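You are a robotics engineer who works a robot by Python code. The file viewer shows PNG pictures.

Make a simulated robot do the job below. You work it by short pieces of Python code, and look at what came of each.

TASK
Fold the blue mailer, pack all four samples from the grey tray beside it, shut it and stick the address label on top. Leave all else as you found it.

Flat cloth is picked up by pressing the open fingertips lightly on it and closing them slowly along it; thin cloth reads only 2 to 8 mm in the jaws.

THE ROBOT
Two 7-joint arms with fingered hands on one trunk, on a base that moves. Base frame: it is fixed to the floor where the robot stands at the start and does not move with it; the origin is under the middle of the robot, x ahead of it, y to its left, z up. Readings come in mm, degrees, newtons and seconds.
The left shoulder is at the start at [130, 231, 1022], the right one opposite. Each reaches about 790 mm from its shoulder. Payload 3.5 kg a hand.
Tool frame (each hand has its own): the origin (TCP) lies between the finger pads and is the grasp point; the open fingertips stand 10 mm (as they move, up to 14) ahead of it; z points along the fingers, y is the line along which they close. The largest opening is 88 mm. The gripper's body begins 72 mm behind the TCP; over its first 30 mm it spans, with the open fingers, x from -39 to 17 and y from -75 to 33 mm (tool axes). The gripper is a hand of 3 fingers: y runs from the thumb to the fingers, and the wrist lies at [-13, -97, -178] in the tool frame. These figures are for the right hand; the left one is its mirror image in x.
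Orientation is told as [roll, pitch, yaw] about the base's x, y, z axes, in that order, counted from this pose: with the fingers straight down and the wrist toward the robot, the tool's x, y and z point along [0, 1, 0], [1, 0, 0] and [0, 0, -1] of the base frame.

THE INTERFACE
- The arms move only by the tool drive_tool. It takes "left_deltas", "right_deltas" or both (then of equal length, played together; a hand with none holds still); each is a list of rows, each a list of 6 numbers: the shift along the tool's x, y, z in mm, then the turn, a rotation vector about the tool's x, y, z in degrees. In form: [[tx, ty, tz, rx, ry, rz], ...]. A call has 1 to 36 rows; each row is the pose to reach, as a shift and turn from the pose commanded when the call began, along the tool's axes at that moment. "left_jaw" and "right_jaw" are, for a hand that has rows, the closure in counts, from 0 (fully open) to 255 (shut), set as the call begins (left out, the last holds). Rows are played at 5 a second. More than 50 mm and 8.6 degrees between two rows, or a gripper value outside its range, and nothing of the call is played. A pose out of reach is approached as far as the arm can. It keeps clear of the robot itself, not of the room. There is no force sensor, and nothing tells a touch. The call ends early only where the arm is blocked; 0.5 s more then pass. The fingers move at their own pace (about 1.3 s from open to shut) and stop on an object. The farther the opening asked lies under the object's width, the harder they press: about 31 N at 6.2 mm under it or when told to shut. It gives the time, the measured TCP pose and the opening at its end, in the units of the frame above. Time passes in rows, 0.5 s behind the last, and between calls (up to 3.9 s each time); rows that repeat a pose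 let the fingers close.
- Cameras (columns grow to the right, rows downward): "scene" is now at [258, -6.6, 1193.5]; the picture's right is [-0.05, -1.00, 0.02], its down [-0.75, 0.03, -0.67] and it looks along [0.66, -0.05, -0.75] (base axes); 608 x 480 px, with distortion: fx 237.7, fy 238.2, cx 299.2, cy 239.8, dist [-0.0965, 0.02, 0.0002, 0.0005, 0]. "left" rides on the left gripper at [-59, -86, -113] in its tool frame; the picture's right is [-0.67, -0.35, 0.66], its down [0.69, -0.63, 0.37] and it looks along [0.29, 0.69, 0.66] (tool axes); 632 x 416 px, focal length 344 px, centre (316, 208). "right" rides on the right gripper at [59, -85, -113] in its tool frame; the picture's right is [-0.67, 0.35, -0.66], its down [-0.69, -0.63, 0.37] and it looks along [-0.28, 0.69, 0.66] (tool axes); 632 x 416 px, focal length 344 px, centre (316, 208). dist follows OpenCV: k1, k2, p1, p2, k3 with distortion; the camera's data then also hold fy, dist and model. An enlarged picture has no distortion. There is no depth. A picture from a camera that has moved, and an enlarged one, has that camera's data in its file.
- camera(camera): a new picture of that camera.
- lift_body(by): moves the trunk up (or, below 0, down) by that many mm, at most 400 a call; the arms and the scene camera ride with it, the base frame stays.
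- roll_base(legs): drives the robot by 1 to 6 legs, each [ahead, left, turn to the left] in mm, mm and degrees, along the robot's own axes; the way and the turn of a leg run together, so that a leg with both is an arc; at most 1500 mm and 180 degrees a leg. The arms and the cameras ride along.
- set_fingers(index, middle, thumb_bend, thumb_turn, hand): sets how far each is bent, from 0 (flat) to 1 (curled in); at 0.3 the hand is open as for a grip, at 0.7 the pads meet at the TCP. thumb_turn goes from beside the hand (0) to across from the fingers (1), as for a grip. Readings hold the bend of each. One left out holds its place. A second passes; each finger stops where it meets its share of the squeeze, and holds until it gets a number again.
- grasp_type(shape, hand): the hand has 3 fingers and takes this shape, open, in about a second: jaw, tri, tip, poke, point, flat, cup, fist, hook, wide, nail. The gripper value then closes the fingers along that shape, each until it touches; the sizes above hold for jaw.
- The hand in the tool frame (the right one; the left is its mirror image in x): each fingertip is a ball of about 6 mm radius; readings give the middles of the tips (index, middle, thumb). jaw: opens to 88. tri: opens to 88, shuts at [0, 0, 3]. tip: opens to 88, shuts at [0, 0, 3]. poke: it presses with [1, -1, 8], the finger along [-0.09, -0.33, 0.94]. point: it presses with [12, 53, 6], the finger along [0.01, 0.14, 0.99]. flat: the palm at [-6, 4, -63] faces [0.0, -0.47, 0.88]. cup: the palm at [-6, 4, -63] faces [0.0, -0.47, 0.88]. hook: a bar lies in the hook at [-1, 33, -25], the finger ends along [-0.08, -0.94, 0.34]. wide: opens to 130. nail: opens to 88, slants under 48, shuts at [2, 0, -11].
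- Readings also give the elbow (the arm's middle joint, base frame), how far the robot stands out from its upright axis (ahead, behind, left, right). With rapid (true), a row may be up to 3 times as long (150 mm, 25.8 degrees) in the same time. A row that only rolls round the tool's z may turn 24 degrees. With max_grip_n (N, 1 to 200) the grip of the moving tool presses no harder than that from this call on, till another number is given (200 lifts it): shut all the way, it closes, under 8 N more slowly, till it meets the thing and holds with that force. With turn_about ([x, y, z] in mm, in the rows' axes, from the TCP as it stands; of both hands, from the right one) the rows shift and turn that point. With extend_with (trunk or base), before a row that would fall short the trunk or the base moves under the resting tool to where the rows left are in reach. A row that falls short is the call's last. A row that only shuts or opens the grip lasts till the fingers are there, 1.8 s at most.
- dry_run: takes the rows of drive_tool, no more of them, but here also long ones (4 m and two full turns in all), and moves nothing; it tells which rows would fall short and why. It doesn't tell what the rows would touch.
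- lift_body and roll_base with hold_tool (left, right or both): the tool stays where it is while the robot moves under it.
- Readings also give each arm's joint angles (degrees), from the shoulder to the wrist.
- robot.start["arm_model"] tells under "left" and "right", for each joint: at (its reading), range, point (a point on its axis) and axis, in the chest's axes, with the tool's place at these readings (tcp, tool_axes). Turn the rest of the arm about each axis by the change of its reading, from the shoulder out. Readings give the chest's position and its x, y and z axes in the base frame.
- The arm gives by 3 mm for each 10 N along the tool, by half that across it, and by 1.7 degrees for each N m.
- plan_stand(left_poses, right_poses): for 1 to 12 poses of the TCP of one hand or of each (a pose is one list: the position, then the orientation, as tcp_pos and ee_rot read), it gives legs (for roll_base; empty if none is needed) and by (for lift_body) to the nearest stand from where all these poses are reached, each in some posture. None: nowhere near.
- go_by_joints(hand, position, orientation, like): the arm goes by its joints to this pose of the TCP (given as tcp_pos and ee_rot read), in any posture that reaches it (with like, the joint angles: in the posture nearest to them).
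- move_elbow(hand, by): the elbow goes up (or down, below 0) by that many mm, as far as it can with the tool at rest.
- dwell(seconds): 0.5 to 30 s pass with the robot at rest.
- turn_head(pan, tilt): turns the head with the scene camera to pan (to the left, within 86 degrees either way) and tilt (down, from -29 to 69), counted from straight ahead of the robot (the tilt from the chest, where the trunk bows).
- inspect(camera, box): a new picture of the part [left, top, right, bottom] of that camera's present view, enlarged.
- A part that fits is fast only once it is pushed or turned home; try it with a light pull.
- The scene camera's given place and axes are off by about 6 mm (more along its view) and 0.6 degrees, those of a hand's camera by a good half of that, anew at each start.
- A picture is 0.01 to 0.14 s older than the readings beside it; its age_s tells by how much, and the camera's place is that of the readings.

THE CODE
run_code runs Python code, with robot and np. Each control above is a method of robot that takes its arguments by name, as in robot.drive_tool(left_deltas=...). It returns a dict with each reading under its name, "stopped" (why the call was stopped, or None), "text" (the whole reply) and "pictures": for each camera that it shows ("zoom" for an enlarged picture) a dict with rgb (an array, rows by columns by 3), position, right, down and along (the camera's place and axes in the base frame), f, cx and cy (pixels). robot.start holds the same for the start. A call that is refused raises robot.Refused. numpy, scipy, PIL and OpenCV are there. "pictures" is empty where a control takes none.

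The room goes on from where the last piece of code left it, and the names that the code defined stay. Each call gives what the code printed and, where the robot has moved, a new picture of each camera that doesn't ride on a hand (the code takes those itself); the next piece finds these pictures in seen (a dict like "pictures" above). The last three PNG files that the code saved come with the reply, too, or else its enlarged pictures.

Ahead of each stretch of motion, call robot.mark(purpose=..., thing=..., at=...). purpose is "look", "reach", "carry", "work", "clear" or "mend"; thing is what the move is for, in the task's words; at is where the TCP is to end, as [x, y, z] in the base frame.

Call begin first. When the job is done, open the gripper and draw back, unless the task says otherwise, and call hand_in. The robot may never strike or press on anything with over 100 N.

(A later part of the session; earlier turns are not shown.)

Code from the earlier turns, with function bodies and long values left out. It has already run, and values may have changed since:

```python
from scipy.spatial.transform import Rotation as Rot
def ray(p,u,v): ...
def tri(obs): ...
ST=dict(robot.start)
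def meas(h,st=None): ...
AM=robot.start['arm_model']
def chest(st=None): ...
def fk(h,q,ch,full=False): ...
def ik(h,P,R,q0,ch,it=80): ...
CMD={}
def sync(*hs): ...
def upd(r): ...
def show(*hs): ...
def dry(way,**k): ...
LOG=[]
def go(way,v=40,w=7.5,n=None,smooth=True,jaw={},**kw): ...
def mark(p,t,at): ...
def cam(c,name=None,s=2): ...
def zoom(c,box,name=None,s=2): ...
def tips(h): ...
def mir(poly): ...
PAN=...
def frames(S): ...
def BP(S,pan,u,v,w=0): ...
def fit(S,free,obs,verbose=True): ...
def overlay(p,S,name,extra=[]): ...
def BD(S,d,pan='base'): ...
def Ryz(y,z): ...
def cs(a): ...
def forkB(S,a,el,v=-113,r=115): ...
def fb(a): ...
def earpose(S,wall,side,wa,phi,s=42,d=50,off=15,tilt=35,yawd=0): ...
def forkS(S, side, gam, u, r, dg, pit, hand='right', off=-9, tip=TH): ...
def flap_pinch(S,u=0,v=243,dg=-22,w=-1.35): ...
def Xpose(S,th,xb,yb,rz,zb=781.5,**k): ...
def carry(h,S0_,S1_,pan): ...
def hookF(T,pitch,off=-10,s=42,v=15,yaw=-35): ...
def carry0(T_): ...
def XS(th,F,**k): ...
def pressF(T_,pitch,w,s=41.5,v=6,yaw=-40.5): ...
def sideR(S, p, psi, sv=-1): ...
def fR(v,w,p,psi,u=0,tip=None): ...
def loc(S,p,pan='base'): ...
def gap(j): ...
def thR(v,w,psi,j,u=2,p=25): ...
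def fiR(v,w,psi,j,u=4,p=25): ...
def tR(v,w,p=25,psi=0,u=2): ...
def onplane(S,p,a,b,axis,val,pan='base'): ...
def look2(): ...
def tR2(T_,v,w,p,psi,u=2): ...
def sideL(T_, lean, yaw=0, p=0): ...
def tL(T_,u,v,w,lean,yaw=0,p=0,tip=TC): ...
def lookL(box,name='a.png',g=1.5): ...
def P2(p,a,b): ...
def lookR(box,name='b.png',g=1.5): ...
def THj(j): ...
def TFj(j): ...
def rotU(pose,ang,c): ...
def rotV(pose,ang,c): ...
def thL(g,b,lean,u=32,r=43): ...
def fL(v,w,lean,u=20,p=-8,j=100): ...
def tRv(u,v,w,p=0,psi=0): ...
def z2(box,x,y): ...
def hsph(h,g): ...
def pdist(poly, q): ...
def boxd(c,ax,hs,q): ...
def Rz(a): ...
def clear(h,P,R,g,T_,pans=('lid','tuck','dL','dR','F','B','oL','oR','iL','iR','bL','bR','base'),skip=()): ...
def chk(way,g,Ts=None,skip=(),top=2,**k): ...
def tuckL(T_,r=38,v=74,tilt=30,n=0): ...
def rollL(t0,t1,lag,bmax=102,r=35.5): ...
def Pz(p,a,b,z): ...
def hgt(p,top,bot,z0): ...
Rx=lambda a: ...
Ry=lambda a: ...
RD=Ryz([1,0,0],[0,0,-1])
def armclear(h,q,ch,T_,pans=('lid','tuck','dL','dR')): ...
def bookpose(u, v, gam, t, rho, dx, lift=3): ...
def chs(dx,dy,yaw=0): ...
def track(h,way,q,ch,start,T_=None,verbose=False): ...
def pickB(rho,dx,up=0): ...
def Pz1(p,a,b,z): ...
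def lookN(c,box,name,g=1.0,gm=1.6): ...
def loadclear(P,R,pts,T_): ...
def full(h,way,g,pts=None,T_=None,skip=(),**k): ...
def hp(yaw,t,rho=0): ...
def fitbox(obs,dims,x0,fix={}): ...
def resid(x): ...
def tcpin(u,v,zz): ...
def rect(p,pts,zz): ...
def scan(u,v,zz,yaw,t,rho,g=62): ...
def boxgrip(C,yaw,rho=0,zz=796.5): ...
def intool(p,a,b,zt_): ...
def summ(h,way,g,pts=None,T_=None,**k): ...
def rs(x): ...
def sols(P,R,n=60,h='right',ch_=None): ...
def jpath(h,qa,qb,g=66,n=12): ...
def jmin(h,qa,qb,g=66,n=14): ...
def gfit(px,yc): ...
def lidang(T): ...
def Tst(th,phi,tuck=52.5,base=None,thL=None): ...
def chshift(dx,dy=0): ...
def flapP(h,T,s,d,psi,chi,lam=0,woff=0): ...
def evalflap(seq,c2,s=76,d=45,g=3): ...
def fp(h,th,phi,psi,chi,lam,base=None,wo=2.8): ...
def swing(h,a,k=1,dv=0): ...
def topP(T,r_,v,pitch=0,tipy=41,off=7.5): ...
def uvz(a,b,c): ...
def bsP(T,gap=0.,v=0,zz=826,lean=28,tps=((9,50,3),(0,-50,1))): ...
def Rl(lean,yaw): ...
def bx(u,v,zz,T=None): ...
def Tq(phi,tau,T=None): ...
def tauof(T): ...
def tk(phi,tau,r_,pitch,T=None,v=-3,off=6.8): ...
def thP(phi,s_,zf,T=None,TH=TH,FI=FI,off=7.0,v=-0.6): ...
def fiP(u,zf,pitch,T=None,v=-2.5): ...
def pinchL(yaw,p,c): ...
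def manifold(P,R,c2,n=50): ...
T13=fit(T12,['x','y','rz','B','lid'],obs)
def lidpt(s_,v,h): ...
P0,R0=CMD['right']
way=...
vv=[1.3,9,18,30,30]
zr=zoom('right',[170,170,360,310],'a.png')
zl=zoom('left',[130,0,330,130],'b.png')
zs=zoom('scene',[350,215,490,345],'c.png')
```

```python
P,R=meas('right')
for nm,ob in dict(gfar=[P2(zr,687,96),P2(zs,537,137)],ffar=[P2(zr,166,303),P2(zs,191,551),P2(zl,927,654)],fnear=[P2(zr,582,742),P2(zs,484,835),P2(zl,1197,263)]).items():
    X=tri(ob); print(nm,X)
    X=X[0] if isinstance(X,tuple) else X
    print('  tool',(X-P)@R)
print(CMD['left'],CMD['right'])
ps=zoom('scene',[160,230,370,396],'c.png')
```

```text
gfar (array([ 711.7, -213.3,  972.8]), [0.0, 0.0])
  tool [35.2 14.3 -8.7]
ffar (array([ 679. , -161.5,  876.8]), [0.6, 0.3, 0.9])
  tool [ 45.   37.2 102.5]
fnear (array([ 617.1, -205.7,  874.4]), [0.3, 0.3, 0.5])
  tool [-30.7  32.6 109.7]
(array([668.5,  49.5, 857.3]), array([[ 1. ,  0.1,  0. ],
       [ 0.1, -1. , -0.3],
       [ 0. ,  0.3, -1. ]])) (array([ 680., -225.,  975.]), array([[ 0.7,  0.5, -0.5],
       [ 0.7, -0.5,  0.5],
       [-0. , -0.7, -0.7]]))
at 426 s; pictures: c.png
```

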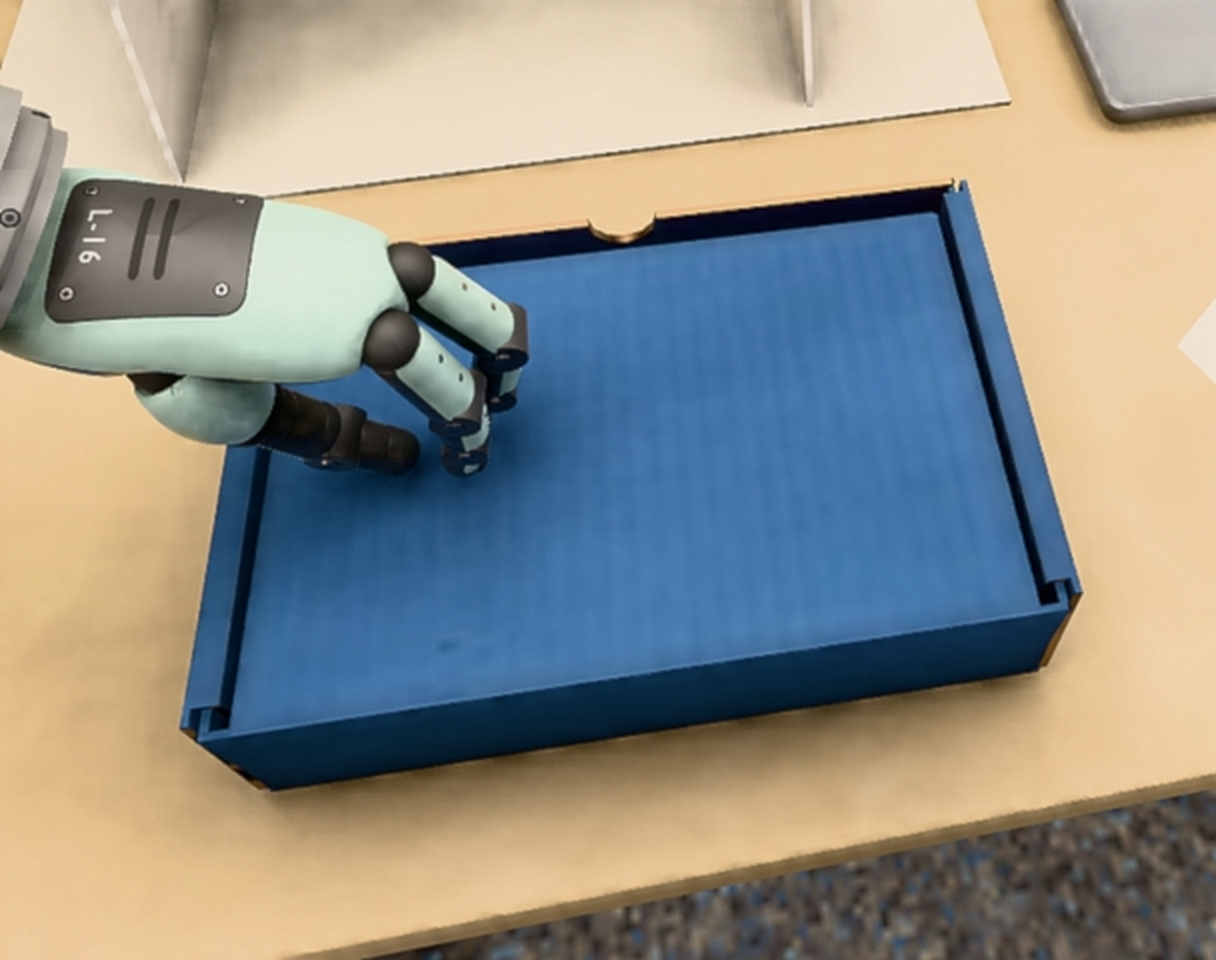

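```python
obs=[(('base',-66,115),ps,266,789),(('base',-66,-115),ps,1043,667),(('oR',-68,-183,-1.5),ps,1083,591),(('oL',-68,183,-1.5),ps,181,727),(('oR',68,-183,-1.5),ps,968,180),(('lid',-266,-103,-1.5),ps,937,211),(('B',-136,111,-1.5),ps,199,740),(('B',-136,-111,-1.5),ps,1067,609)]
T14=fit(T13,['x','y','rz','B','lid'],obs)
overlay(ps,T14,'c.png',extra=list(tips('left')))
print(T13)
for s_ in (0,30,65,100,130): print(s_, BP(T14,'lid',-136-s_,0,-1.5), lidpt(s_,0,0))
print(tips('left'))
print({k:PAN[k] for k in PAN if k in('lid','tuck','dL','dR')})
```

```text
{'x': 678.8, 'y': -8.3, 'z': 779.6, 'rz': 6.1, 'ry': 0.0, 'rx': 0.0, 'F': 89.0, 'B': 86.7, 'FeL': 90.0, 'FeR': 90.0, 'lid': 94.8, 'dR': 88.0, 'BeR': 90.0, 'BeL': 90.0, 'dL': 88.0, 'oR': 90.0, 'bR': 90.0, 'iR': 90.0, 'oL': 90.0, 'iL': 90.0, 'bL': 90.0, 'tuck': 90.0} res [5. 4. 2. 3. 5. 2. 1. 2.]
{'x': np.float64(676.4136279989576), 'y': np.float64(13.562155211990268), 'z': np.float64(779.5577850080314), 'rz': np.float64(5.6724796377107145), 'ry': 0, 'rx': 0, 'F': 89, 'B': np.float64(86.84926386634314), 'FeL': 90, 'FeR': 90, 'lid': np.float64(95.26255956683408), 'dR': 88, 'BeR': 90, 'BeL': 90, 'dL': 88, 'oR': 90, 'bR': 90, 'iR': 90, 'oL': 90, 'iL': 90, 'bL': 90, 'tuck': 90}
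0 [608.9 -15.7 850.2] [606.7   6.6 850.3]
30 [638.4 -12.6 849.4] [636.2   9.6 849.2]
65 [672.9  -8.9 848.5] [670.7  13.  847.9]
100 [707.3  -5.3 847.6] [705.1  16.4 846.6]
130 [736.9  -2.1 846.8] [734.7  19.3 845.5]
[[663.1  37.1 859.8]
 [676.4  37.6 861.7]
 [665.9  56.  857.9]]
{'lid': ('B', (0, 1, 0), (-136.5, 0), [(-136.5, 103.2), (-266.3, 103.2), (-266.3, -103.2), (-136.5, -103.2)]), 'tuck': ('lid', (0, 1, 0), (-266.3, 0), [(-266.3, 98.6), (-311, 97.7), (-323, 90), (-328, 75), (-328, -75), (-323, -90), (-311, -97.7), (-266.3, -98.6)]), 'dL': ('lid', (1, 0, 0), (0, 103.2), [(-138, 103.2), (-143, 122), (-153, 137), (-170, 151), (-193, 162), (-238.3, 161.6), (-259, 103.5)]), 'dR': ('lid', (-1, 0, 0), (0, -103.2), [(-138, -103.2), (-143, -122), (-153, -137), (-170, -151), (-193, -162), (-238.3, -161.6), (-259, -103.5)])}
at 426 s; pictures: c.png
```

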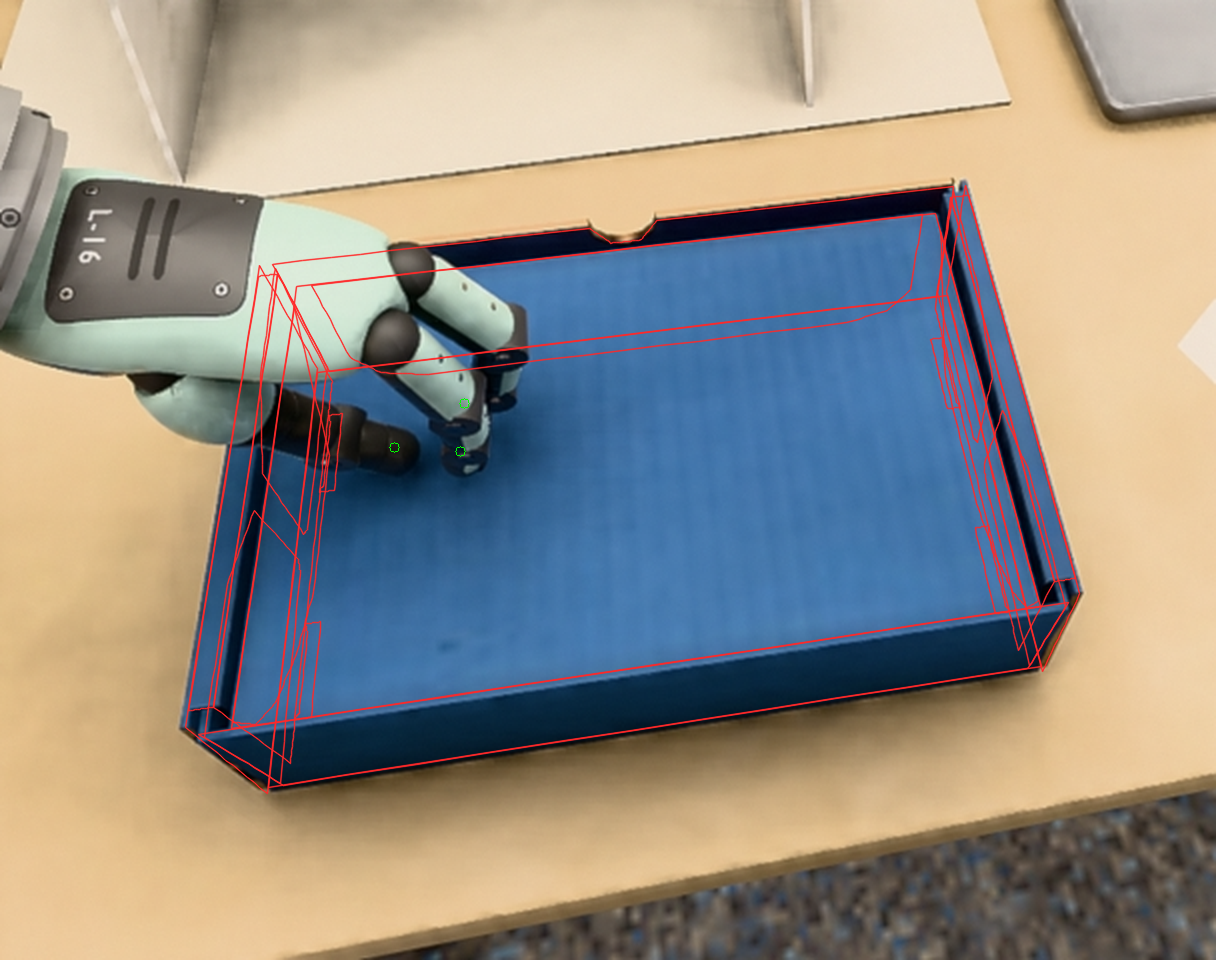

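```python
z1=zoom('left',[290,230,400,330],'a.png'); z2=zoom('scene',[210,285,262,326],'b.png')
show()
for t in LOG[-8:]:
    print([l for l in t.split('\n') if l.startswith(('clock','left_tcp','left_ee','left_fingertips','right_tcp','chest position','stopped','cut','right hand'))])
```

```text
left [666.7  46.9 861.7] [  0.4 -15.  -84.2] err [-1.8 -2.6  4.4] [-0.2 -0.   0. ] w 7.7 tips [[-4.6, 8.6, 4.2], [8.7, 9.9, 2.7], [0.1, -9.8, 1.3]] q [63.0, 73.2, -35.0, 133.1, 117.2, -59.2, -1.6]
right [ 674.6 -224.6  976.3] [  0.3  43.8 -48. ] err [-5.4  0.4  1.3] [-0.  -0.3 -0.2] w 22.0 tips [[5.3, 16.2, 3.0], [-8.7, 15.7, 2.8], [-0.6, -17.3, 2.4]] q [149.9, 85.3, -110.1, 118.6, 159.2, -101.3, 135.1]
['clock: 407.5', 'left_tcp_pos: [664.4, 90.9, 906.0]', 'left_ee_rot: [-0.2, -0.1, -83.1]', 'left_fingertips: [[-4.3, 50.3, 1.9], [10.1, 49.9, 3.6], [-0.1, -49.8, 1.0]]', 'right_tcp_pos: [780.5, -375.3, 857.1]', 'chest position: [321.2, -43.5, 1010.3]']
['clock: 408.9', 'left_tcp_pos: [664.1, 90.9, 906.2]', 'left_ee_rot: [-0.2, -0.1, -83.1]', 'left_fingertips: [[-4.3, 50.3, 1.9], [10.1, 49.9, 3.6], [-0.1, -49.8, 1.0]]', 'right_tcp_pos: [776.0, -374.1, 884.4]', 'chest position: [320.9, -43.4, 1010.3]']
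['clock: 410.3', 'left_tcp_pos: [662.9, 91.6, 906.2]', 'left_ee_rot: [-0.3, -0.1, -83.1]', 'left_fingertips: [[-4.3, 50.3, 1.9], [10.1, 49.9, 3.6], [-0.1, -49.8, 1.0]]', 'right_tcp_pos: [754.6, -375.3, 932.1]', 'chest position: [320.2, -43.6, 1011.0]']
['clock: 414.7', 'left_tcp_pos: [660.2, 93.5, 899.4]', 'left_ee_rot: [0.4, -14.9, -84.2]', 'left_fingertips: [[-4.6, 8.6, 4.2], [9.2, 10.2, 2.6], [0.5, -10.1, 3.0]]', 'right_tcp_pos: [677.1, -19.8, 918.2]', 'chest position: [322.3, -44.0, 1009.2]']
['clock: 416.3', 'left_tcp_pos: [668.6, 48.4, 879.2]', 'left_ee_rot: [0.3, -14.8, -84.2]', 'left_fingertips: [[-4.6, 8.6, 4.2], [9.2, 10.2, 2.6], [0.5, -10.1, 3.0]]', 'right_tcp_pos: [676.1, -25.3, 878.5]', 'chest position: [322.6, -43.0, 1008.0]']
['clock: 418.3', 'left_tcp_pos: [669.0, 51.3, 865.8]', 'left_ee_rot: [0.4, -14.9, -84.2]', 'left_fingertips: [[-4.6, 8.6, 4.2], [9.2, 10.2, 2.6], [0.5, -10.1, 3.0]]', 'right_tcp_pos: [676.6, -25.1, 881.1]', 'chest position: [323.5, -44.4, 1005.9]', 'stopped in row 4 (left hand): the arm was blocked; the commanded pose is now the measured one']
['clock: 420.4', 'left_tcp_pos: [667.1, 51.7, 862.1]', 'left_ee_rot: [0.4, -14.8, -84.2]', 'left_fingertips: [[-4.6, 8.6, 4.2], [8.7, 9.9, 2.7], [-0.4, -8.2, 1.4]]', 'right_tcp_pos: [676.3, -24.6, 880.6]', 'chest position: [321.7, -42.8, 1006.6]']
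['clock: 423.3', 'left_tcp_pos: [666.7, 46.9, 861.7]', 'left_ee_rot: [0.4, -15.0, -84.2]', 'left_fingertips: [[-4.6, 8.6, 4.2], [8.7, 9.9, 2.7], [0.1, -9.8, 1.3]]', 'right_tcp_pos: [674.6, -224.6, 976.3]', 'chest position: [321.6, -44.9, 1007.3]']
at 426 s; pictures: a.png, b.png
```

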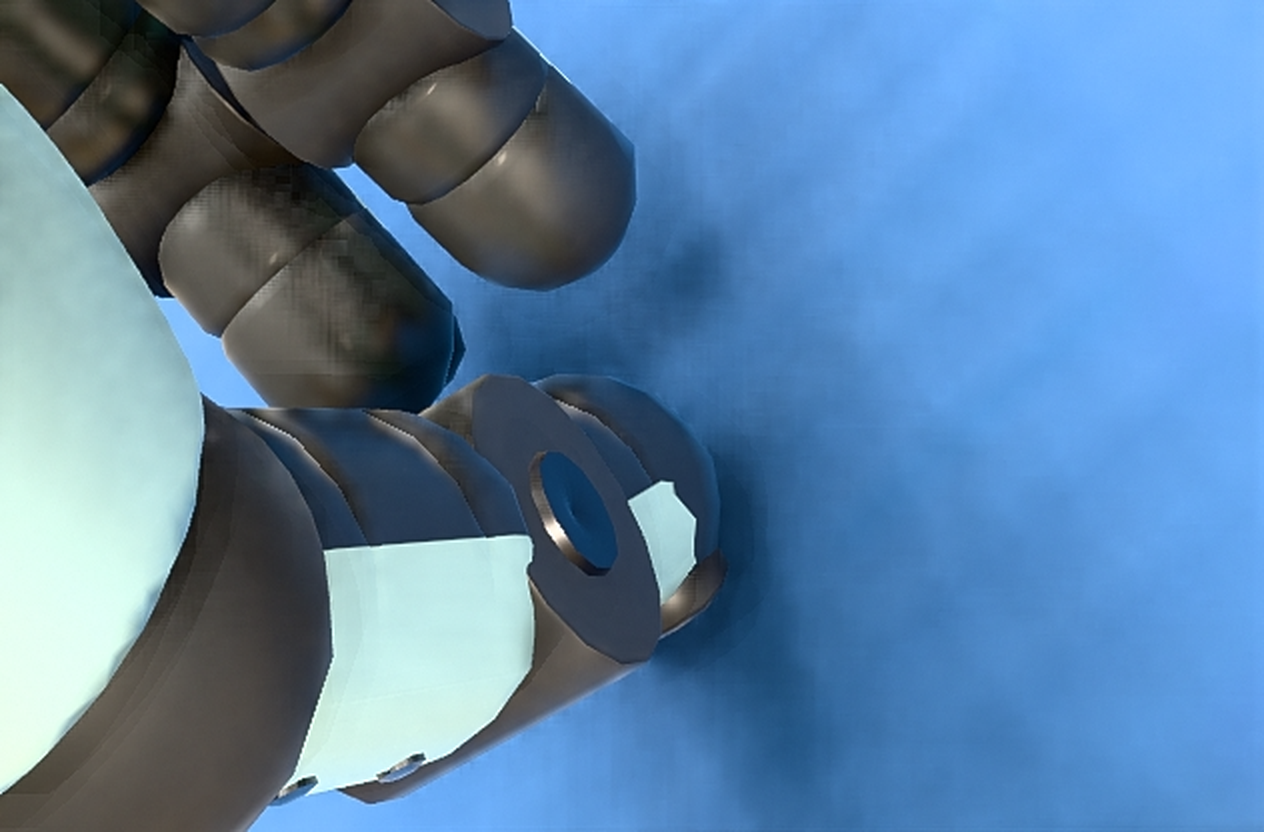

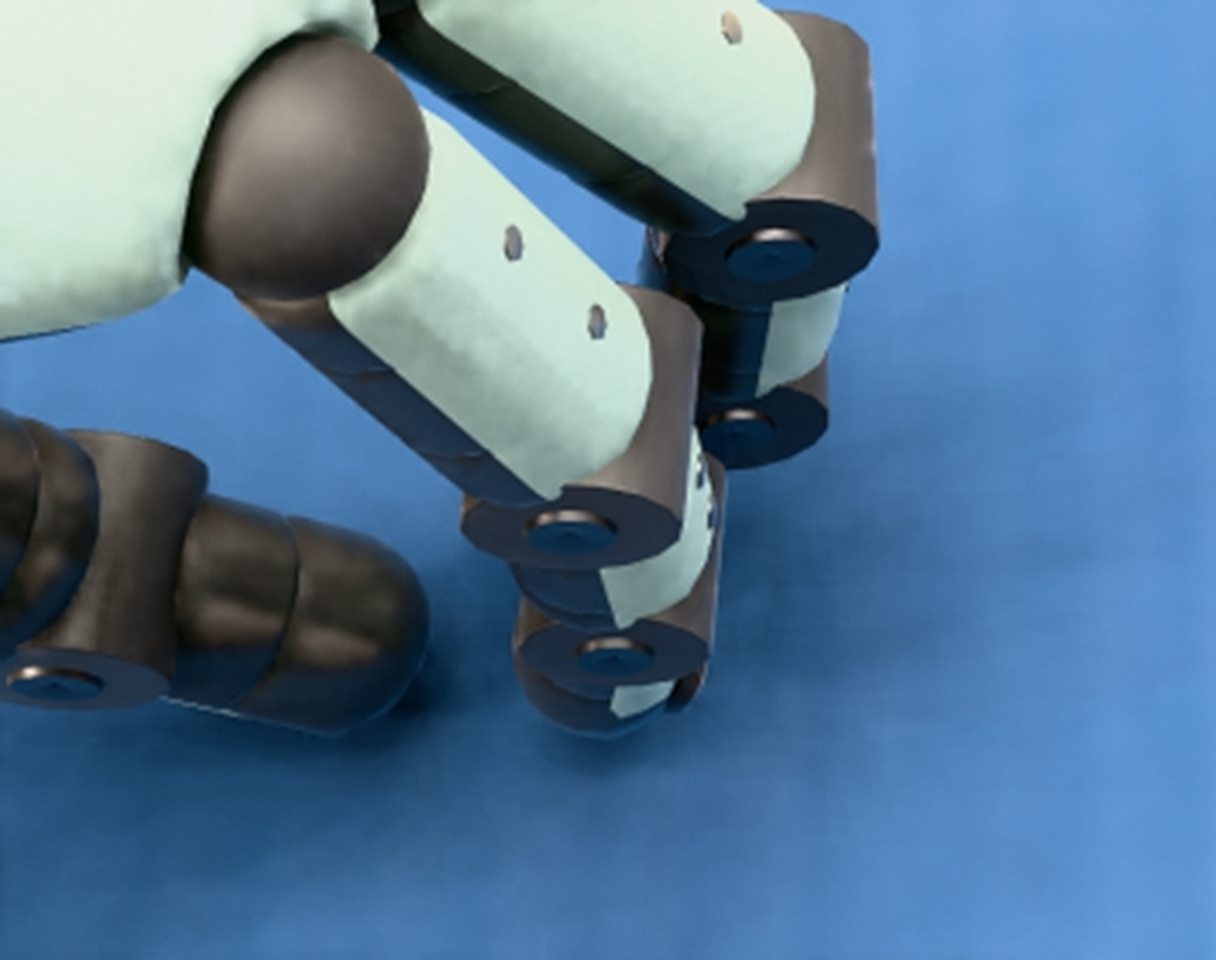

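```python
T13_old=T13; T13=T14
Fm=frames(T14); rz=T14['rz']; eu=Rz(rz)@[1,0,0]; ev=Rz(rz)@[0,1,0]; LC=lidpt(65,0,0); print(LC)
P,R=meas('right')
gf=np.array([35.2,14.3,-8.7]); ff=np.array([45,37.2,102.5]); fn=np.array([-30.7,32.6,109.7])
wv=(ff-fn)/np.linalg.norm(ff-fn); dv_=(ff-gf); dv_-=wv*(dv_@wv); dv_/=np.linalg.norm(dv_); GE=gf-wv*38; FE=(ff+fn)/2
print(wv,dv_,GE,FE)
def Rlab(a):
    d=ev*np.cos(np.radians(a))-np.array([0,0,1])*np.sin(np.radians(a))
    A=np.c_[wv,dv_,np.cross(wv,dv_)];B=np.c_[eu,d,np.cross(eu,d)]
    return B@A.T
def rpy(R): return Rot.from_matrix(R@RD.T).as_euler('xyz',degrees=True)
CP=GE+dv_*11   # contact point in tool
q=np.array(ST['right_joint angles']);ch=chest()
for a in (45,55,65):
    Rr=Rlab(a); print(a,rpy(Rr))
    for (v,h) in ((0,90),(-35,22),(-80,60)):
        Pp=lidpt(65,v,h+2)-Rr@CP; qq,e=ik('right',Pp,Rr,q,ch); print('  ',Pp.round(0),qq.round(0),round(e,1))
print(np.array(AM['right']['range']).T)
```

```text
[672.9  -8.9 848.5]
[ 1.   0.1 -0.1] [0.1 0.2 1. ] [-2.6 12.  -5.1] [  7.2  34.9 106.1]
45 [ -0.2  56.4 -77.7]
   [674.  -5. 955.] [ 148.   54. -107.  115.  153.  -62.  166.] 0.0
   [678. -40. 887.] [ 140.   58. -110.  121.  139.  -54.  165.] 0.0
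   [682. -84. 925.] [ 143.   68. -110.  122.  147.  -63.  160.] 0.0
55 [ -1.8  46.5 -78.9]
   [674.  -3. 955.] [ 153.   48. -109.  110.  158.  -71.  170.] 0.2
   [677. -37. 887.] [ 146.   51. -113.  118.  144.  -62.  170.] 0.0
   [682. -82. 925.] [ 148.   61. -111.  119.  149.  -71.  168.] 0.0
65 [ -2.9  36.5 -79.6]
   [673.  -1. 953.] [ 159.   40. -114.  106.  162.  -75.  170.] 7.7
   [677. -35. 885.] [ 154.   41. -119.  113.  152.  -66.  170.] 0.1
   [682. -79. 923.] [ 155.   53. -117.  116.  154.  -76.  170.] 0.0
[[ -66.  -23. -147.    2. -164. -164. -172.]
 [ 170.  147.  147.  144.  164.  164.  172.]]
at 426 s; pictures: none, as the robot has not moved
```

```python
sync()
A_=52; Rr=Rlab(A_); SL=62
def rp(v,h,R_=None,s_=None): 
    R_=Rr if R_ is None else R_
    return lidpt(s_ or SL,v,h+2)-R_@CP
RL=hp(rz-90,-8); PT=np.array([-12,53,6.])
def lp(v,h,s_=None,R_=None):
    R_=RL if R_ is None else R_
    return lidpt(s_ or SL,v,h+3)-R_@PT
Pl,Rl0=meas('left')
way={'right':[(np.array([680,-130,975.]),hp(-66,48)),(rp(-8,98),Rr)],'left':[(Pl+[0,18,28],Rl0),(lp(70,50),RL)]}
print(way['right'][1][0],way['left'][1][0])
dry(way,v=30)
way2={'right':way['right']+[(rp(-16,68),Rr),(rp(-28,45),Rr),(rp(-35,22),Rr),(rp(-80,40),Rr)],'left':way['left']+[(lp(60,40),RL),(lp(40,25),RL),(lp(38,-6),RL),(lp(-3,-6),RL)]}
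dry(way2,v=30)
full('right',way2['right'],22,T_=T14,v=30)
q=np.array(ST['left_joint angles'])
for p,r in way2['left']:
    q,e=ik('left',p,r,q,ch); print(p.round(0),q.round(0),round(e,1),fk('left',q,ch,True)[2][3].round(0))
```

```text
[671.6 -11.9 963. ] [668.9 114.  900.2]
8 rows: every row is in reach
left fingertips at the last pose, as now bent (base frame): [[666.0, 106.0, 893.0], [680.0, 107.0, 894.0], [669.0, 126.0, 893.0]]
right fingertips at the last pose, as now bent (base frame): [[681.0, -17.0, 948.0], [667.0, -21.0, 950.0], [671.0, 2.0, 976.0]]
12 rows: every row is in reach
left fingertips at the last pose, as now bent (base frame): [[673.0, 35.0, 837.0], [687.0, 35.0, 838.0], [676.0, 54.0, 836.0]]
right fingertips at the last pose, as now bent (base frame): [[689.0, -88.0, 890.0], [674.0, -92.0, 892.0], [679.0, -69.0, 917.0]]
0 [ 677. -196.  976.] [(133, 'bR', 'tipI'), (133, 'oR', 'tipI')]  (195, 'stand', 6) 0.0 [ 149.   81. -110.  118.  159.  -96.  140.]
1 [ 679. -168.  976.] [(119, 'bR', 'tipI'), (120, 'oR', 'tipI')]  (185, 'stand', 6) 0.0 
2 [ 680. -139.  975.] [(111, 'bR', 'tipI'), (112, 'oR', 'tipI')]  (179, 'stand', 6) 0.0 
3 [ 679. -108.  974.] [(107, 'bR', 'dipI'), (108, 'lid', 'tipM')]  (175, 'stand', 6) 0.0 
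4 [677. -71. 973.] [(105, 'bR', 'pipI'), (105, 'lid', 'dipM')]  (175, 'stand', 6) 0.0 [ 151.   62. -108.  115.  158.  -78.  160.]
5 [674. -36. 970.] [(102, 'lid', 'pipM'), (107, 'bR', 'pipM')]  (175, 'stand', 6) 0.0 
6 [672. -15. 966.] [(97, 'lid', 'pipM'), (110, 'dR', 'pipM')]  (174, 'stand', 6) 0.0 
7 [672. -14. 952.] [(83, 'lid', 'pipM'), (98, 'dR', 'pipM')]  (169, 'stand', 6) 0.0 
8 [673. -25. 922.] [(53, 'lid', 'pipM'), (67, 'dR', 'pipM')]  (157, 'stand', 6) 0.0 [ 148.   53. -110.  116.  149.  -64.  169.]
9 [674. -36. 892.] [(24, 'lid', 'pipM'), (37, 'dR', 'pipM')]  (149, 'stand', 6) 0.0 
10 [676. -51. 888.] [(20, 'lid', 'pipM'), (24, 'dR', 'pipM')]  (149, 'stand', 6) 0.0 
11 [679. -83. 905.] [(37, 'bR', 'pipI'), (37, 'lid', 'dipM')]  (152, 'stand', 6) 0.0 [ 146.   62. -114.  122.  145.  -64.  164.]
[667.  65. 890.] [ 64.  77. -31. 132. 126. -61.  -4.] 0.0 [530. 452. 976.]
[669. 114. 900.] [ 64.  85. -29. 129. 137. -69.  -8.] 0.0 [ 506.  466. 1008.]
[670. 104. 890.] [ 65.  83. -31. 130. 133. -69.  -6.] 0.0 [515. 461. 999.]
[672.  84. 875.] [ 67.  78. -35. 130. 127. -68.  -2.] 0.0 [532. 451. 985.]
[672.  82. 844.] [ 63.  77. -36. 131. 121. -65.  -4.] 0.0 [530. 451. 967.]
[677.  42. 844.] [ 70.  69. -42. 130. 114. -66.   5.] 0.0 [566. 424. 955.]
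at 426 s; pictures: scene
```

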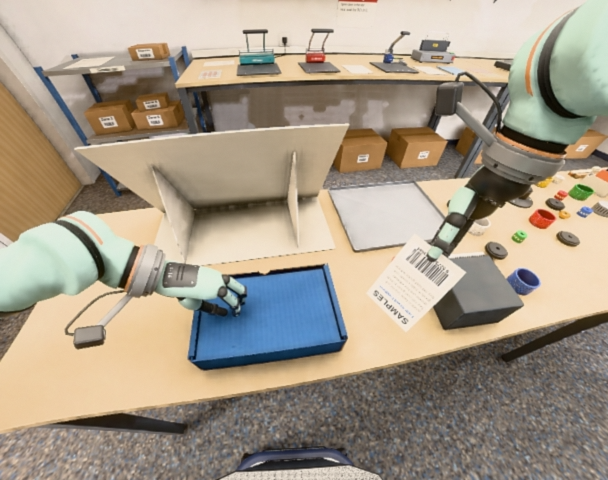

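```python
RL=hp(rz-90,-3)
way['left'][1]=(lp(72,48),RL)
mark('mend','address label',way['right'][1][0])
r=go(way,v=32)
upd(robot.grasp_type(shape='point',hand='left'))
show()
pr=cam('right','r.png'); zs=zoom('scene',[160,200,390,382],'c.png'); pl=cam('left','l.png')
```

```text
left [669.  117.7 898.6] [ -0.2  -3.1 -84.3] err [ 0.3  1.8 -4.2] [-0.1  0.2 -0.4] w 0.0 tips [[-10.5, 53.2, -1.2], [8.4, -6.6, -46.1], [-16.1, 27.1, -21.7]] q [69.8, 84.8, -32.4, 130.0, 136.3, -74.4, -2.2]
right [673.4  -7.9 963.2] [ -1.4  49.7 -78.6] err [1.8 4.  0.2] [0.2 0.1 0. ] w 22.8 tips [[5.2, 15.5, 3.0], [-8.7, 15.7, 2.8], [-0.6, -17.3, 2.4]] q [152.5, 51.8, -107.3, 112.5, 157.0, -70.0, 169.9]
at 431 s; pictures: scene, r.png, c.png, l.png
```

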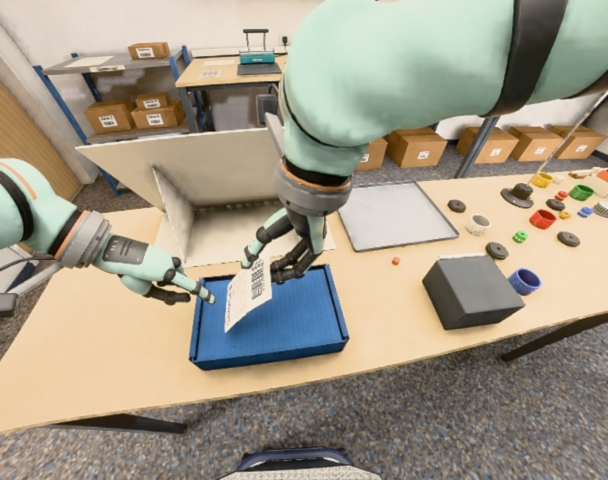

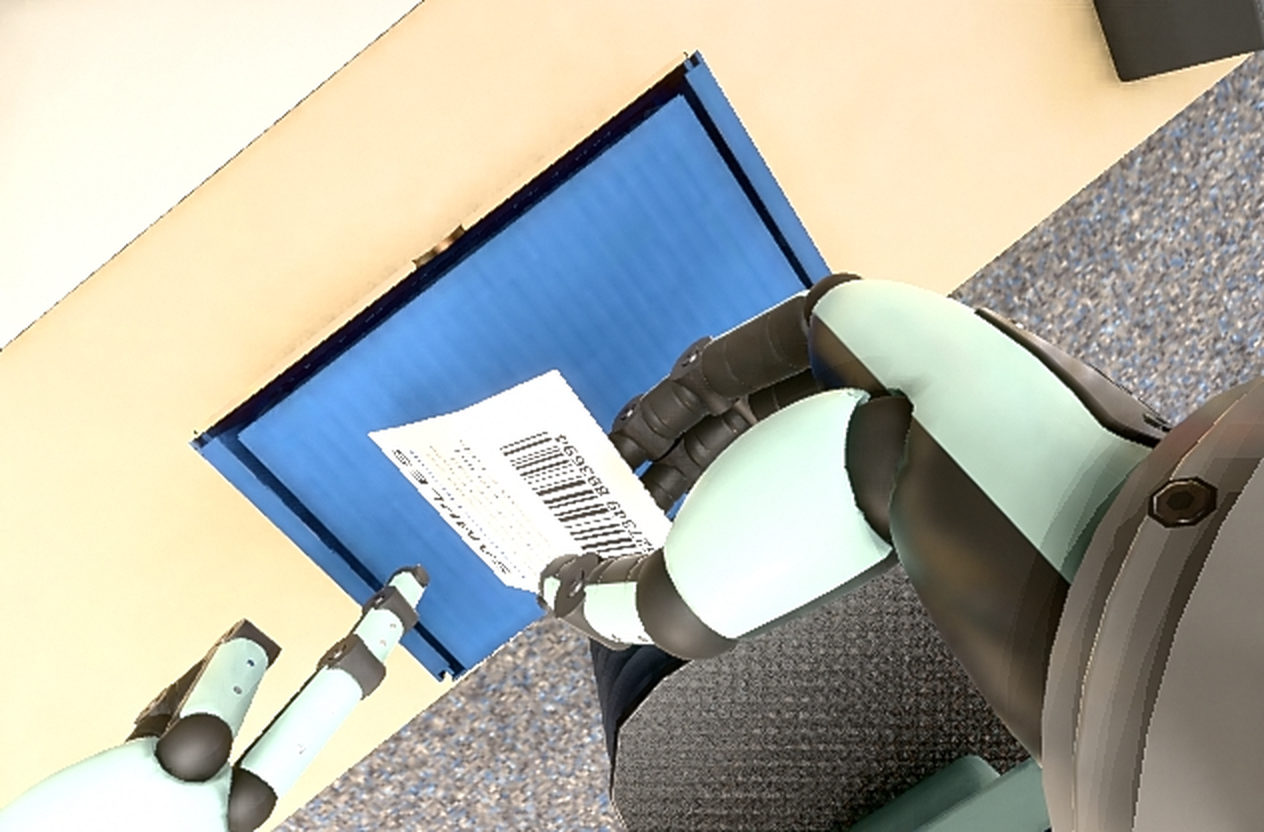

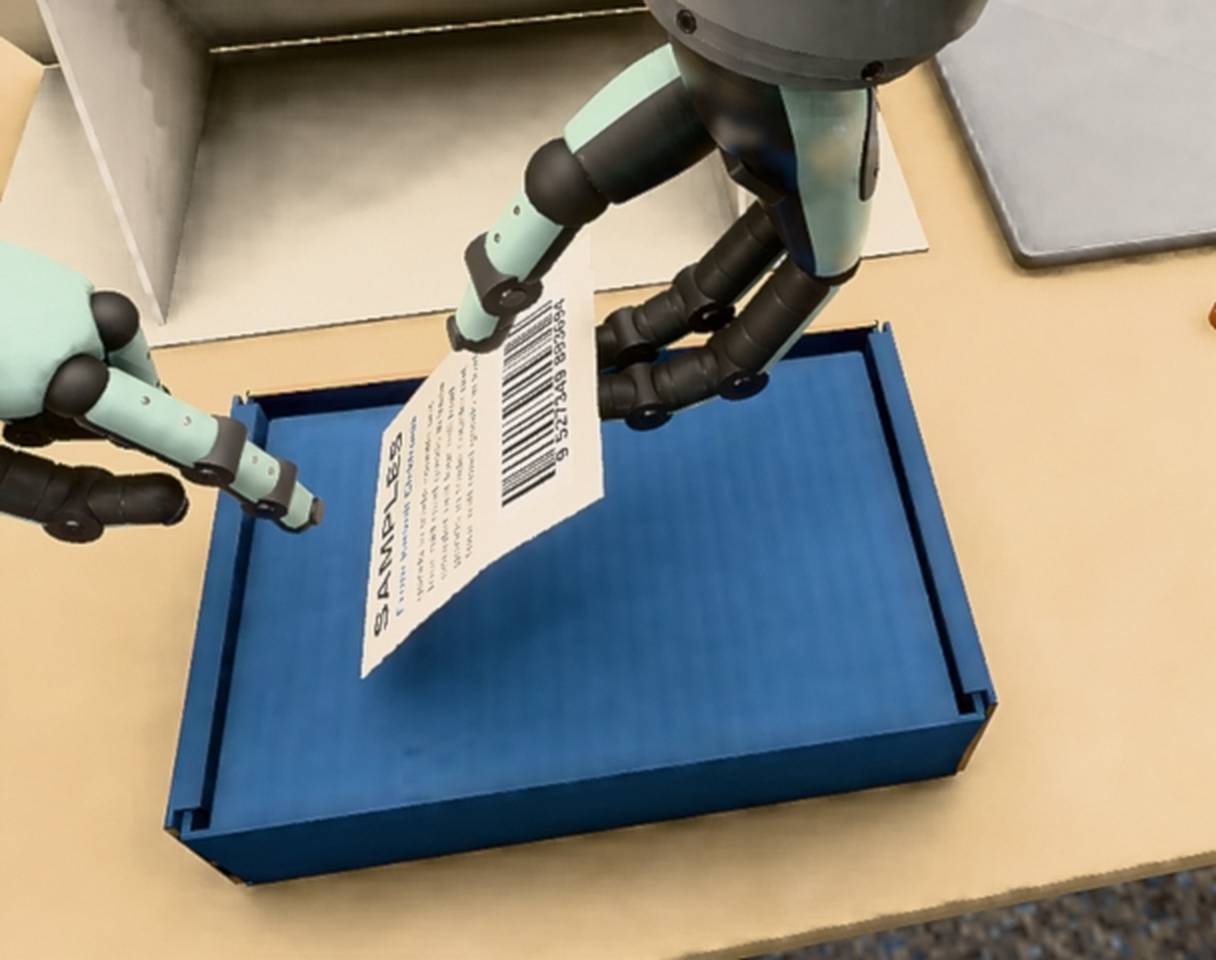

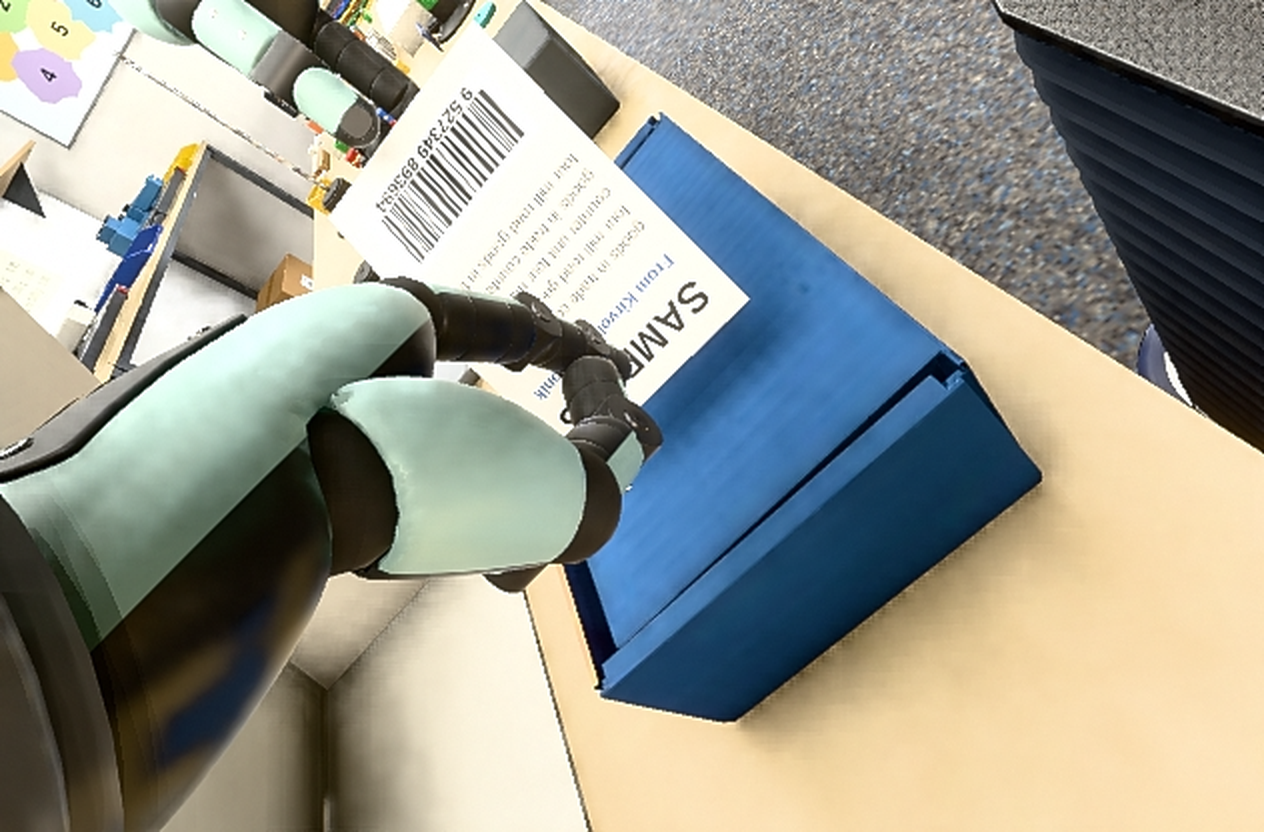

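```python
sync()
zr=zoom('right',[170,170,360,310],'a.png'); zs=zoom('scene',[215,235,315,335],'c.png'); zl=zoom('left',[150,0,420,200],'b.png')
```

```text
at 431 s; pictures: a.png, c.png, b.png
```

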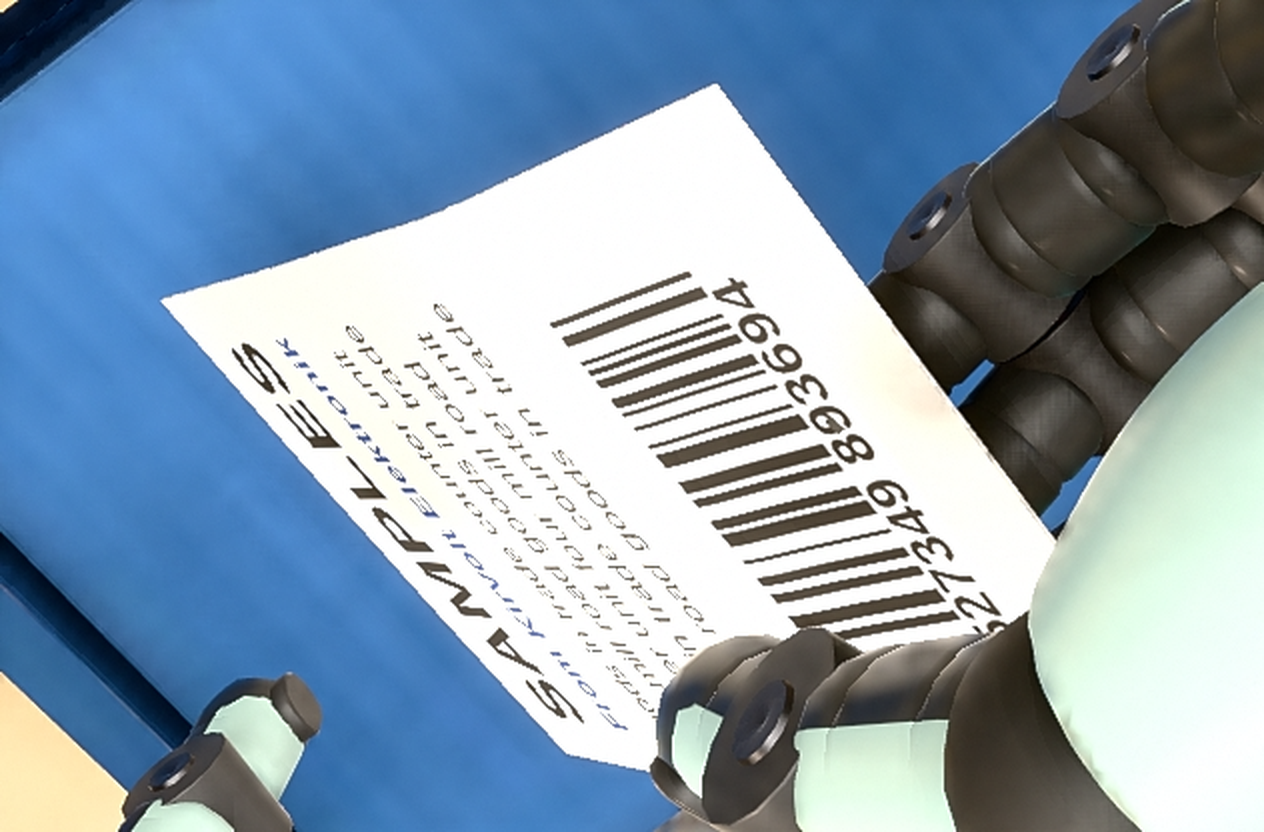

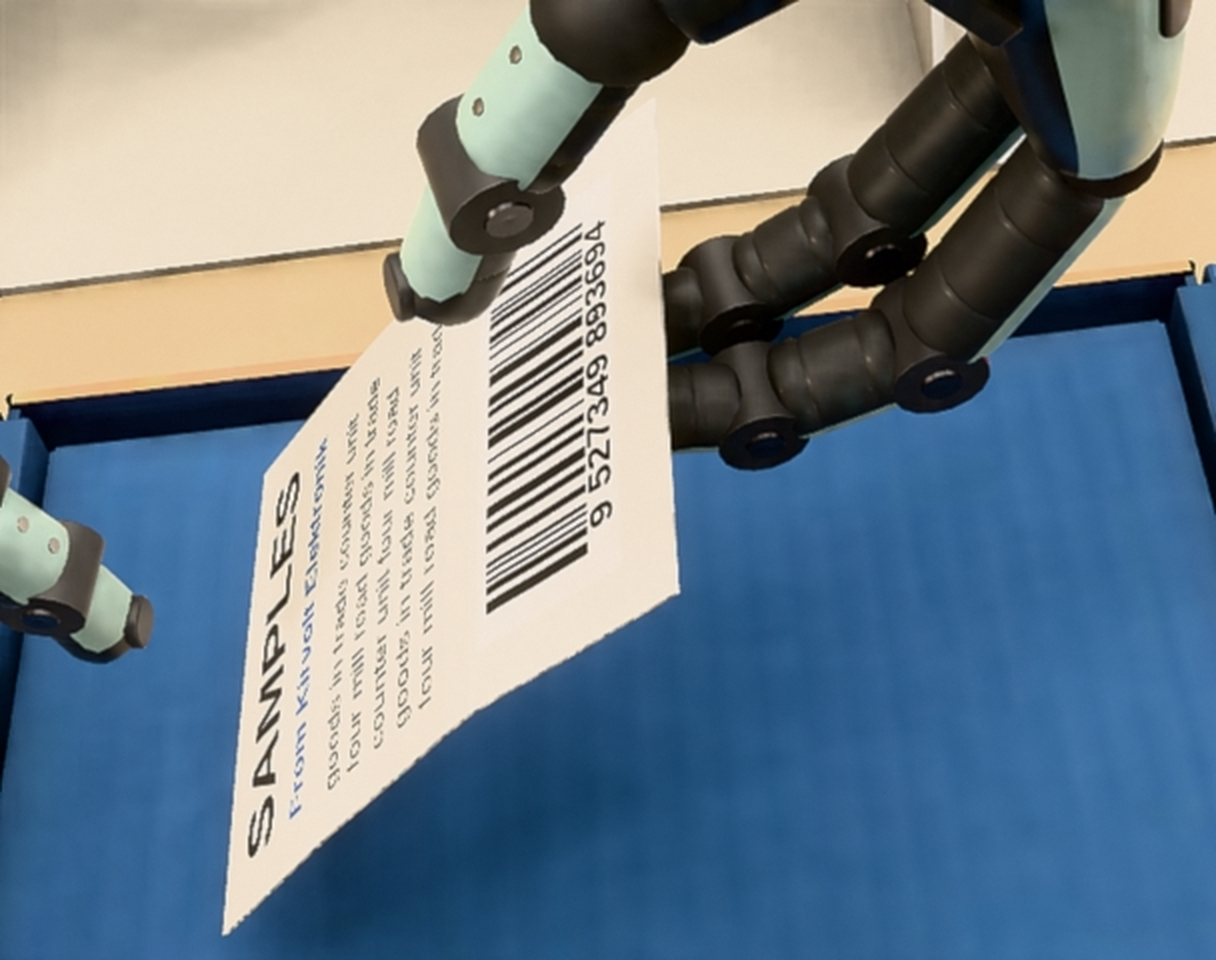

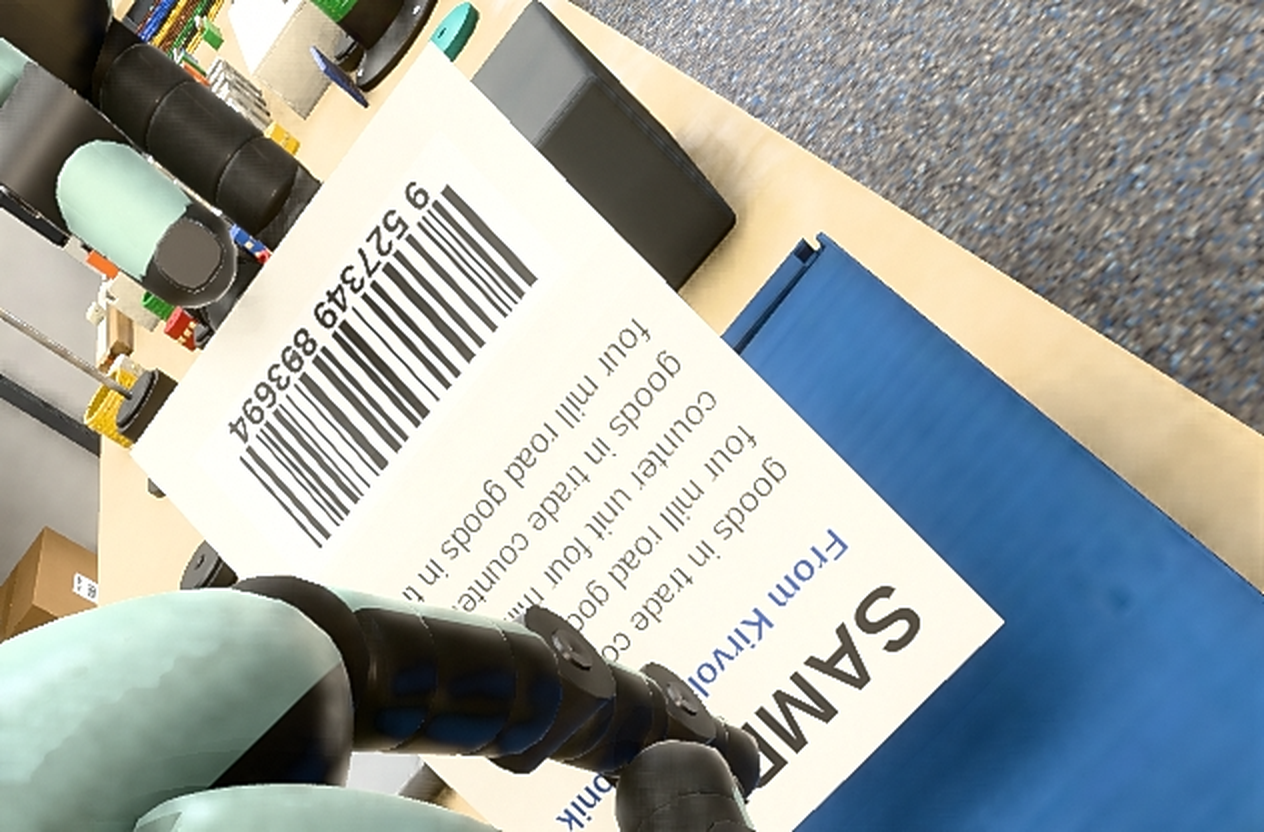

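```python
P,R=meas('right')
def uvh(X): 
    d=X-lidpt(0,0,0); s_=d@eu; return np.array([s_,d@ev,X[2]-lidpt(s_,0,0)[2]])
LB={}
for nm,ob in dict(gfar=[P2(zr,717,84),P2(zs,654,98),P2(zl,131,452)],gnear=[P2(zs,679,593),P2(zl,432,41)],ffar=[P2(zr,161,300),P2(zs,263,475)],fnear=[P2(zr,566,755),P2(zs,223,936),P2(zl,1005,622)]).items():
    X,e=tri(ob); LB[nm]=X; print(nm,X,e,'tool',(X-P)@R,'suvh',uvh(X))
# kink on near edge: intersect scene ray with plane of near edge
wv_=(LB['ffar']-LB['fnear']+LB['gfar']-LB['gnear']); wv_/=np.linalg.norm(wv_)
for nm,(p,a,b),c0 in (('near',(zs,474,711),LB['gnear']),('near2',(zs,330,838),LB['gnear']),('far',(zr,432,213),LB['gfar']),('far2',(zr,280,264),LB['gfar'])):
    o,d=ray(*P2(p,a,b)); X=o+d*((c0-o)@wv_)/(d@wv_); print(nm,uvh(X),np.linalg.norm(X-c0))
print([uvh(t) for t in tips('right')],[uvh(t) for t in tips('left')])
```

```text
gfar [710.7 -18.8 957.4] [1.0, 1.1, 0.3] tool [ 34.1  16.1 -10.8] suvh [100.8 -13.8 109.9]
gnear [634.3 -23.9 957.7] [0.4, 0.4] tool [-41.6   9.4  -1.5] suvh [ 24.4 -10.9 108.1]
ffar [705.4  53.2 868.2] [0.6, 0.6] tool [ 46.   37.8 101.2] suvh [103.2  58.4  20.7]
fnear [628.9  46.6 869.4] [0.5, 0.6, 0.2] tool [-30.2  31.3 108.9] suvh [26.4 59.9 19.9]
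near [24.9 16.3 82.9] 37.05702657788545
near2 [25.2 39.7 50.7] 76.52962686540874
far [101.4  14.7  78.1] 42.623167043115025
far2 [101.7  37.   46.8] 80.98560629619544
[array([ 70.8,  -6.2, 101. ]), array([ 57. ,  -8. , 100.8]), array([ 63.1,  13.9, 126.3])] [array([63. , 73.3, 54.1]), array([ 82.4, 135.4,  96.2]), array([ 57.6, 100.5,  73.1])]
at 431 s; pictures: none, as the robot has not moved
```

```python
PT=np.array([-10.5,53.2,-1.2]); SL=64
def lp(v,h,s_=None,R_=None):
    R_=RL if R_ is None else R_
    return lidpt(s_ or SL,v,h)-R_@PT
P0,R0=meas('right'); G0=np.array([-12.3,109.])
def rg(v,h): return P0+ev*(v-G0[0])+np.array([0,0,h-G0[1]])
way={'right':[(rg(-15,88),R0),(rg(-29,70),R0),(rg(-39,51),R0),(rg(-45,36),R0),(rg(-47,28),R0)],
     'left':[(lp(72,50),RL),(lp(68,44),RL),(lp(58,36),RL),(lp(46,27),RL),(lp(40,20),RL)]}
full('right',way['right'],32,T_=T14,v=16); dry(way,v=16)
mark('mend','address label',way['right'][-1][0])
r=go(way,v=16); show()
zr=zoom('right',[130,150,400,330],'a.png'); zs=zoom('scene',[205,255,325,350],'c.png')
print([uvh(t) for t in tips('right')],[uvh(t) for t in tips('left')])
```

```text
0 [674.  -9. 948.] [(77, 'lid', 'dipM'), (95, 'B', 'dipM')]  (165, 'stand', 6) 0.0 [ 150.   51. -108.  113.  154.  -67.  169.]
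1 [674. -15. 935.] [(64, 'lid', 'dipM'), (81, 'dR', 'pipM')]  (160, 'stand', 6) 0.0 
2 [675. -25. 923.] [(52, 'lid', 'dipM'), (66, 'dR', 'pipM')]  (155, 'stand', 6) 0.0 
3 [676. -32. 910.] [(39, 'lid', 'dipM'), (51, 'dR', 'pipM')]  (151, 'stand', 6) 0.0 
4 [677. -38. 897.] [(25, 'lid', 'dipM'), (36, 'dR', 'pipM')]  (148, 'stand', 6) 0.0 [ 146.   54. -112.  119.  144.  -60.  168.]
5 [677. -42. 882.] [(11, 'lid', 'dipM'), (22, 'dR', 'pipM')]  (145, 'stand', 6) 0.0 [ 144.   54. -113.  120.  141.  -58.  168.]
6 rows: every row is in reach
left fingertips at the last pose, as now bent (base frame): [[668.0, 31.0, 867.0], [680.0, 94.0, 912.0], [661.0, 58.0, 889.0]]
right fingertips at the last pose, as now bent (base frame): [[684.0, -53.0, 868.0], [670.0, -55.0, 869.0], [675.0, -33.0, 895.0]]
left [673.1  84.3 864.7] [  0.2  -2.8 -83.8] err [0.5 0.1 0.1] [ 0.2 -0.2  0.2] w 0.0 tips [[-10.4, 53.7, -0.4], [7.8, -5.2, -47.9], [-15.4, 26.2, -23.5]] q [71.1, 77.1, -38.3, 131.5, 124.0, -72.3, 4.5]
right [677.7 -45.4 883.4] [ -1.4  49.7 -78.6] err [ 0.6 -3.   1.2] [-0. -0.  0.] w 22.7 tips [[5.0, 17.1, 2.5], [-8.7, 15.7, 2.8], [-0.6, -17.3, 2.4]] q [144.8, 54.8, -112.7, 120.9, 141.4, -58.5, 168.5]
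[array([ 71. , -45.3,  20.3]), array([ 57.3, -45.7,  21. ]), array([ 63.4, -23.9,  46.5])] [array([64.1, 39. , 19.1]), array([ 82. , 100.2,  64.2]), array([59. , 67.6, 40.7])]
at 432 s; pictures: scene, a.png, c.png
```

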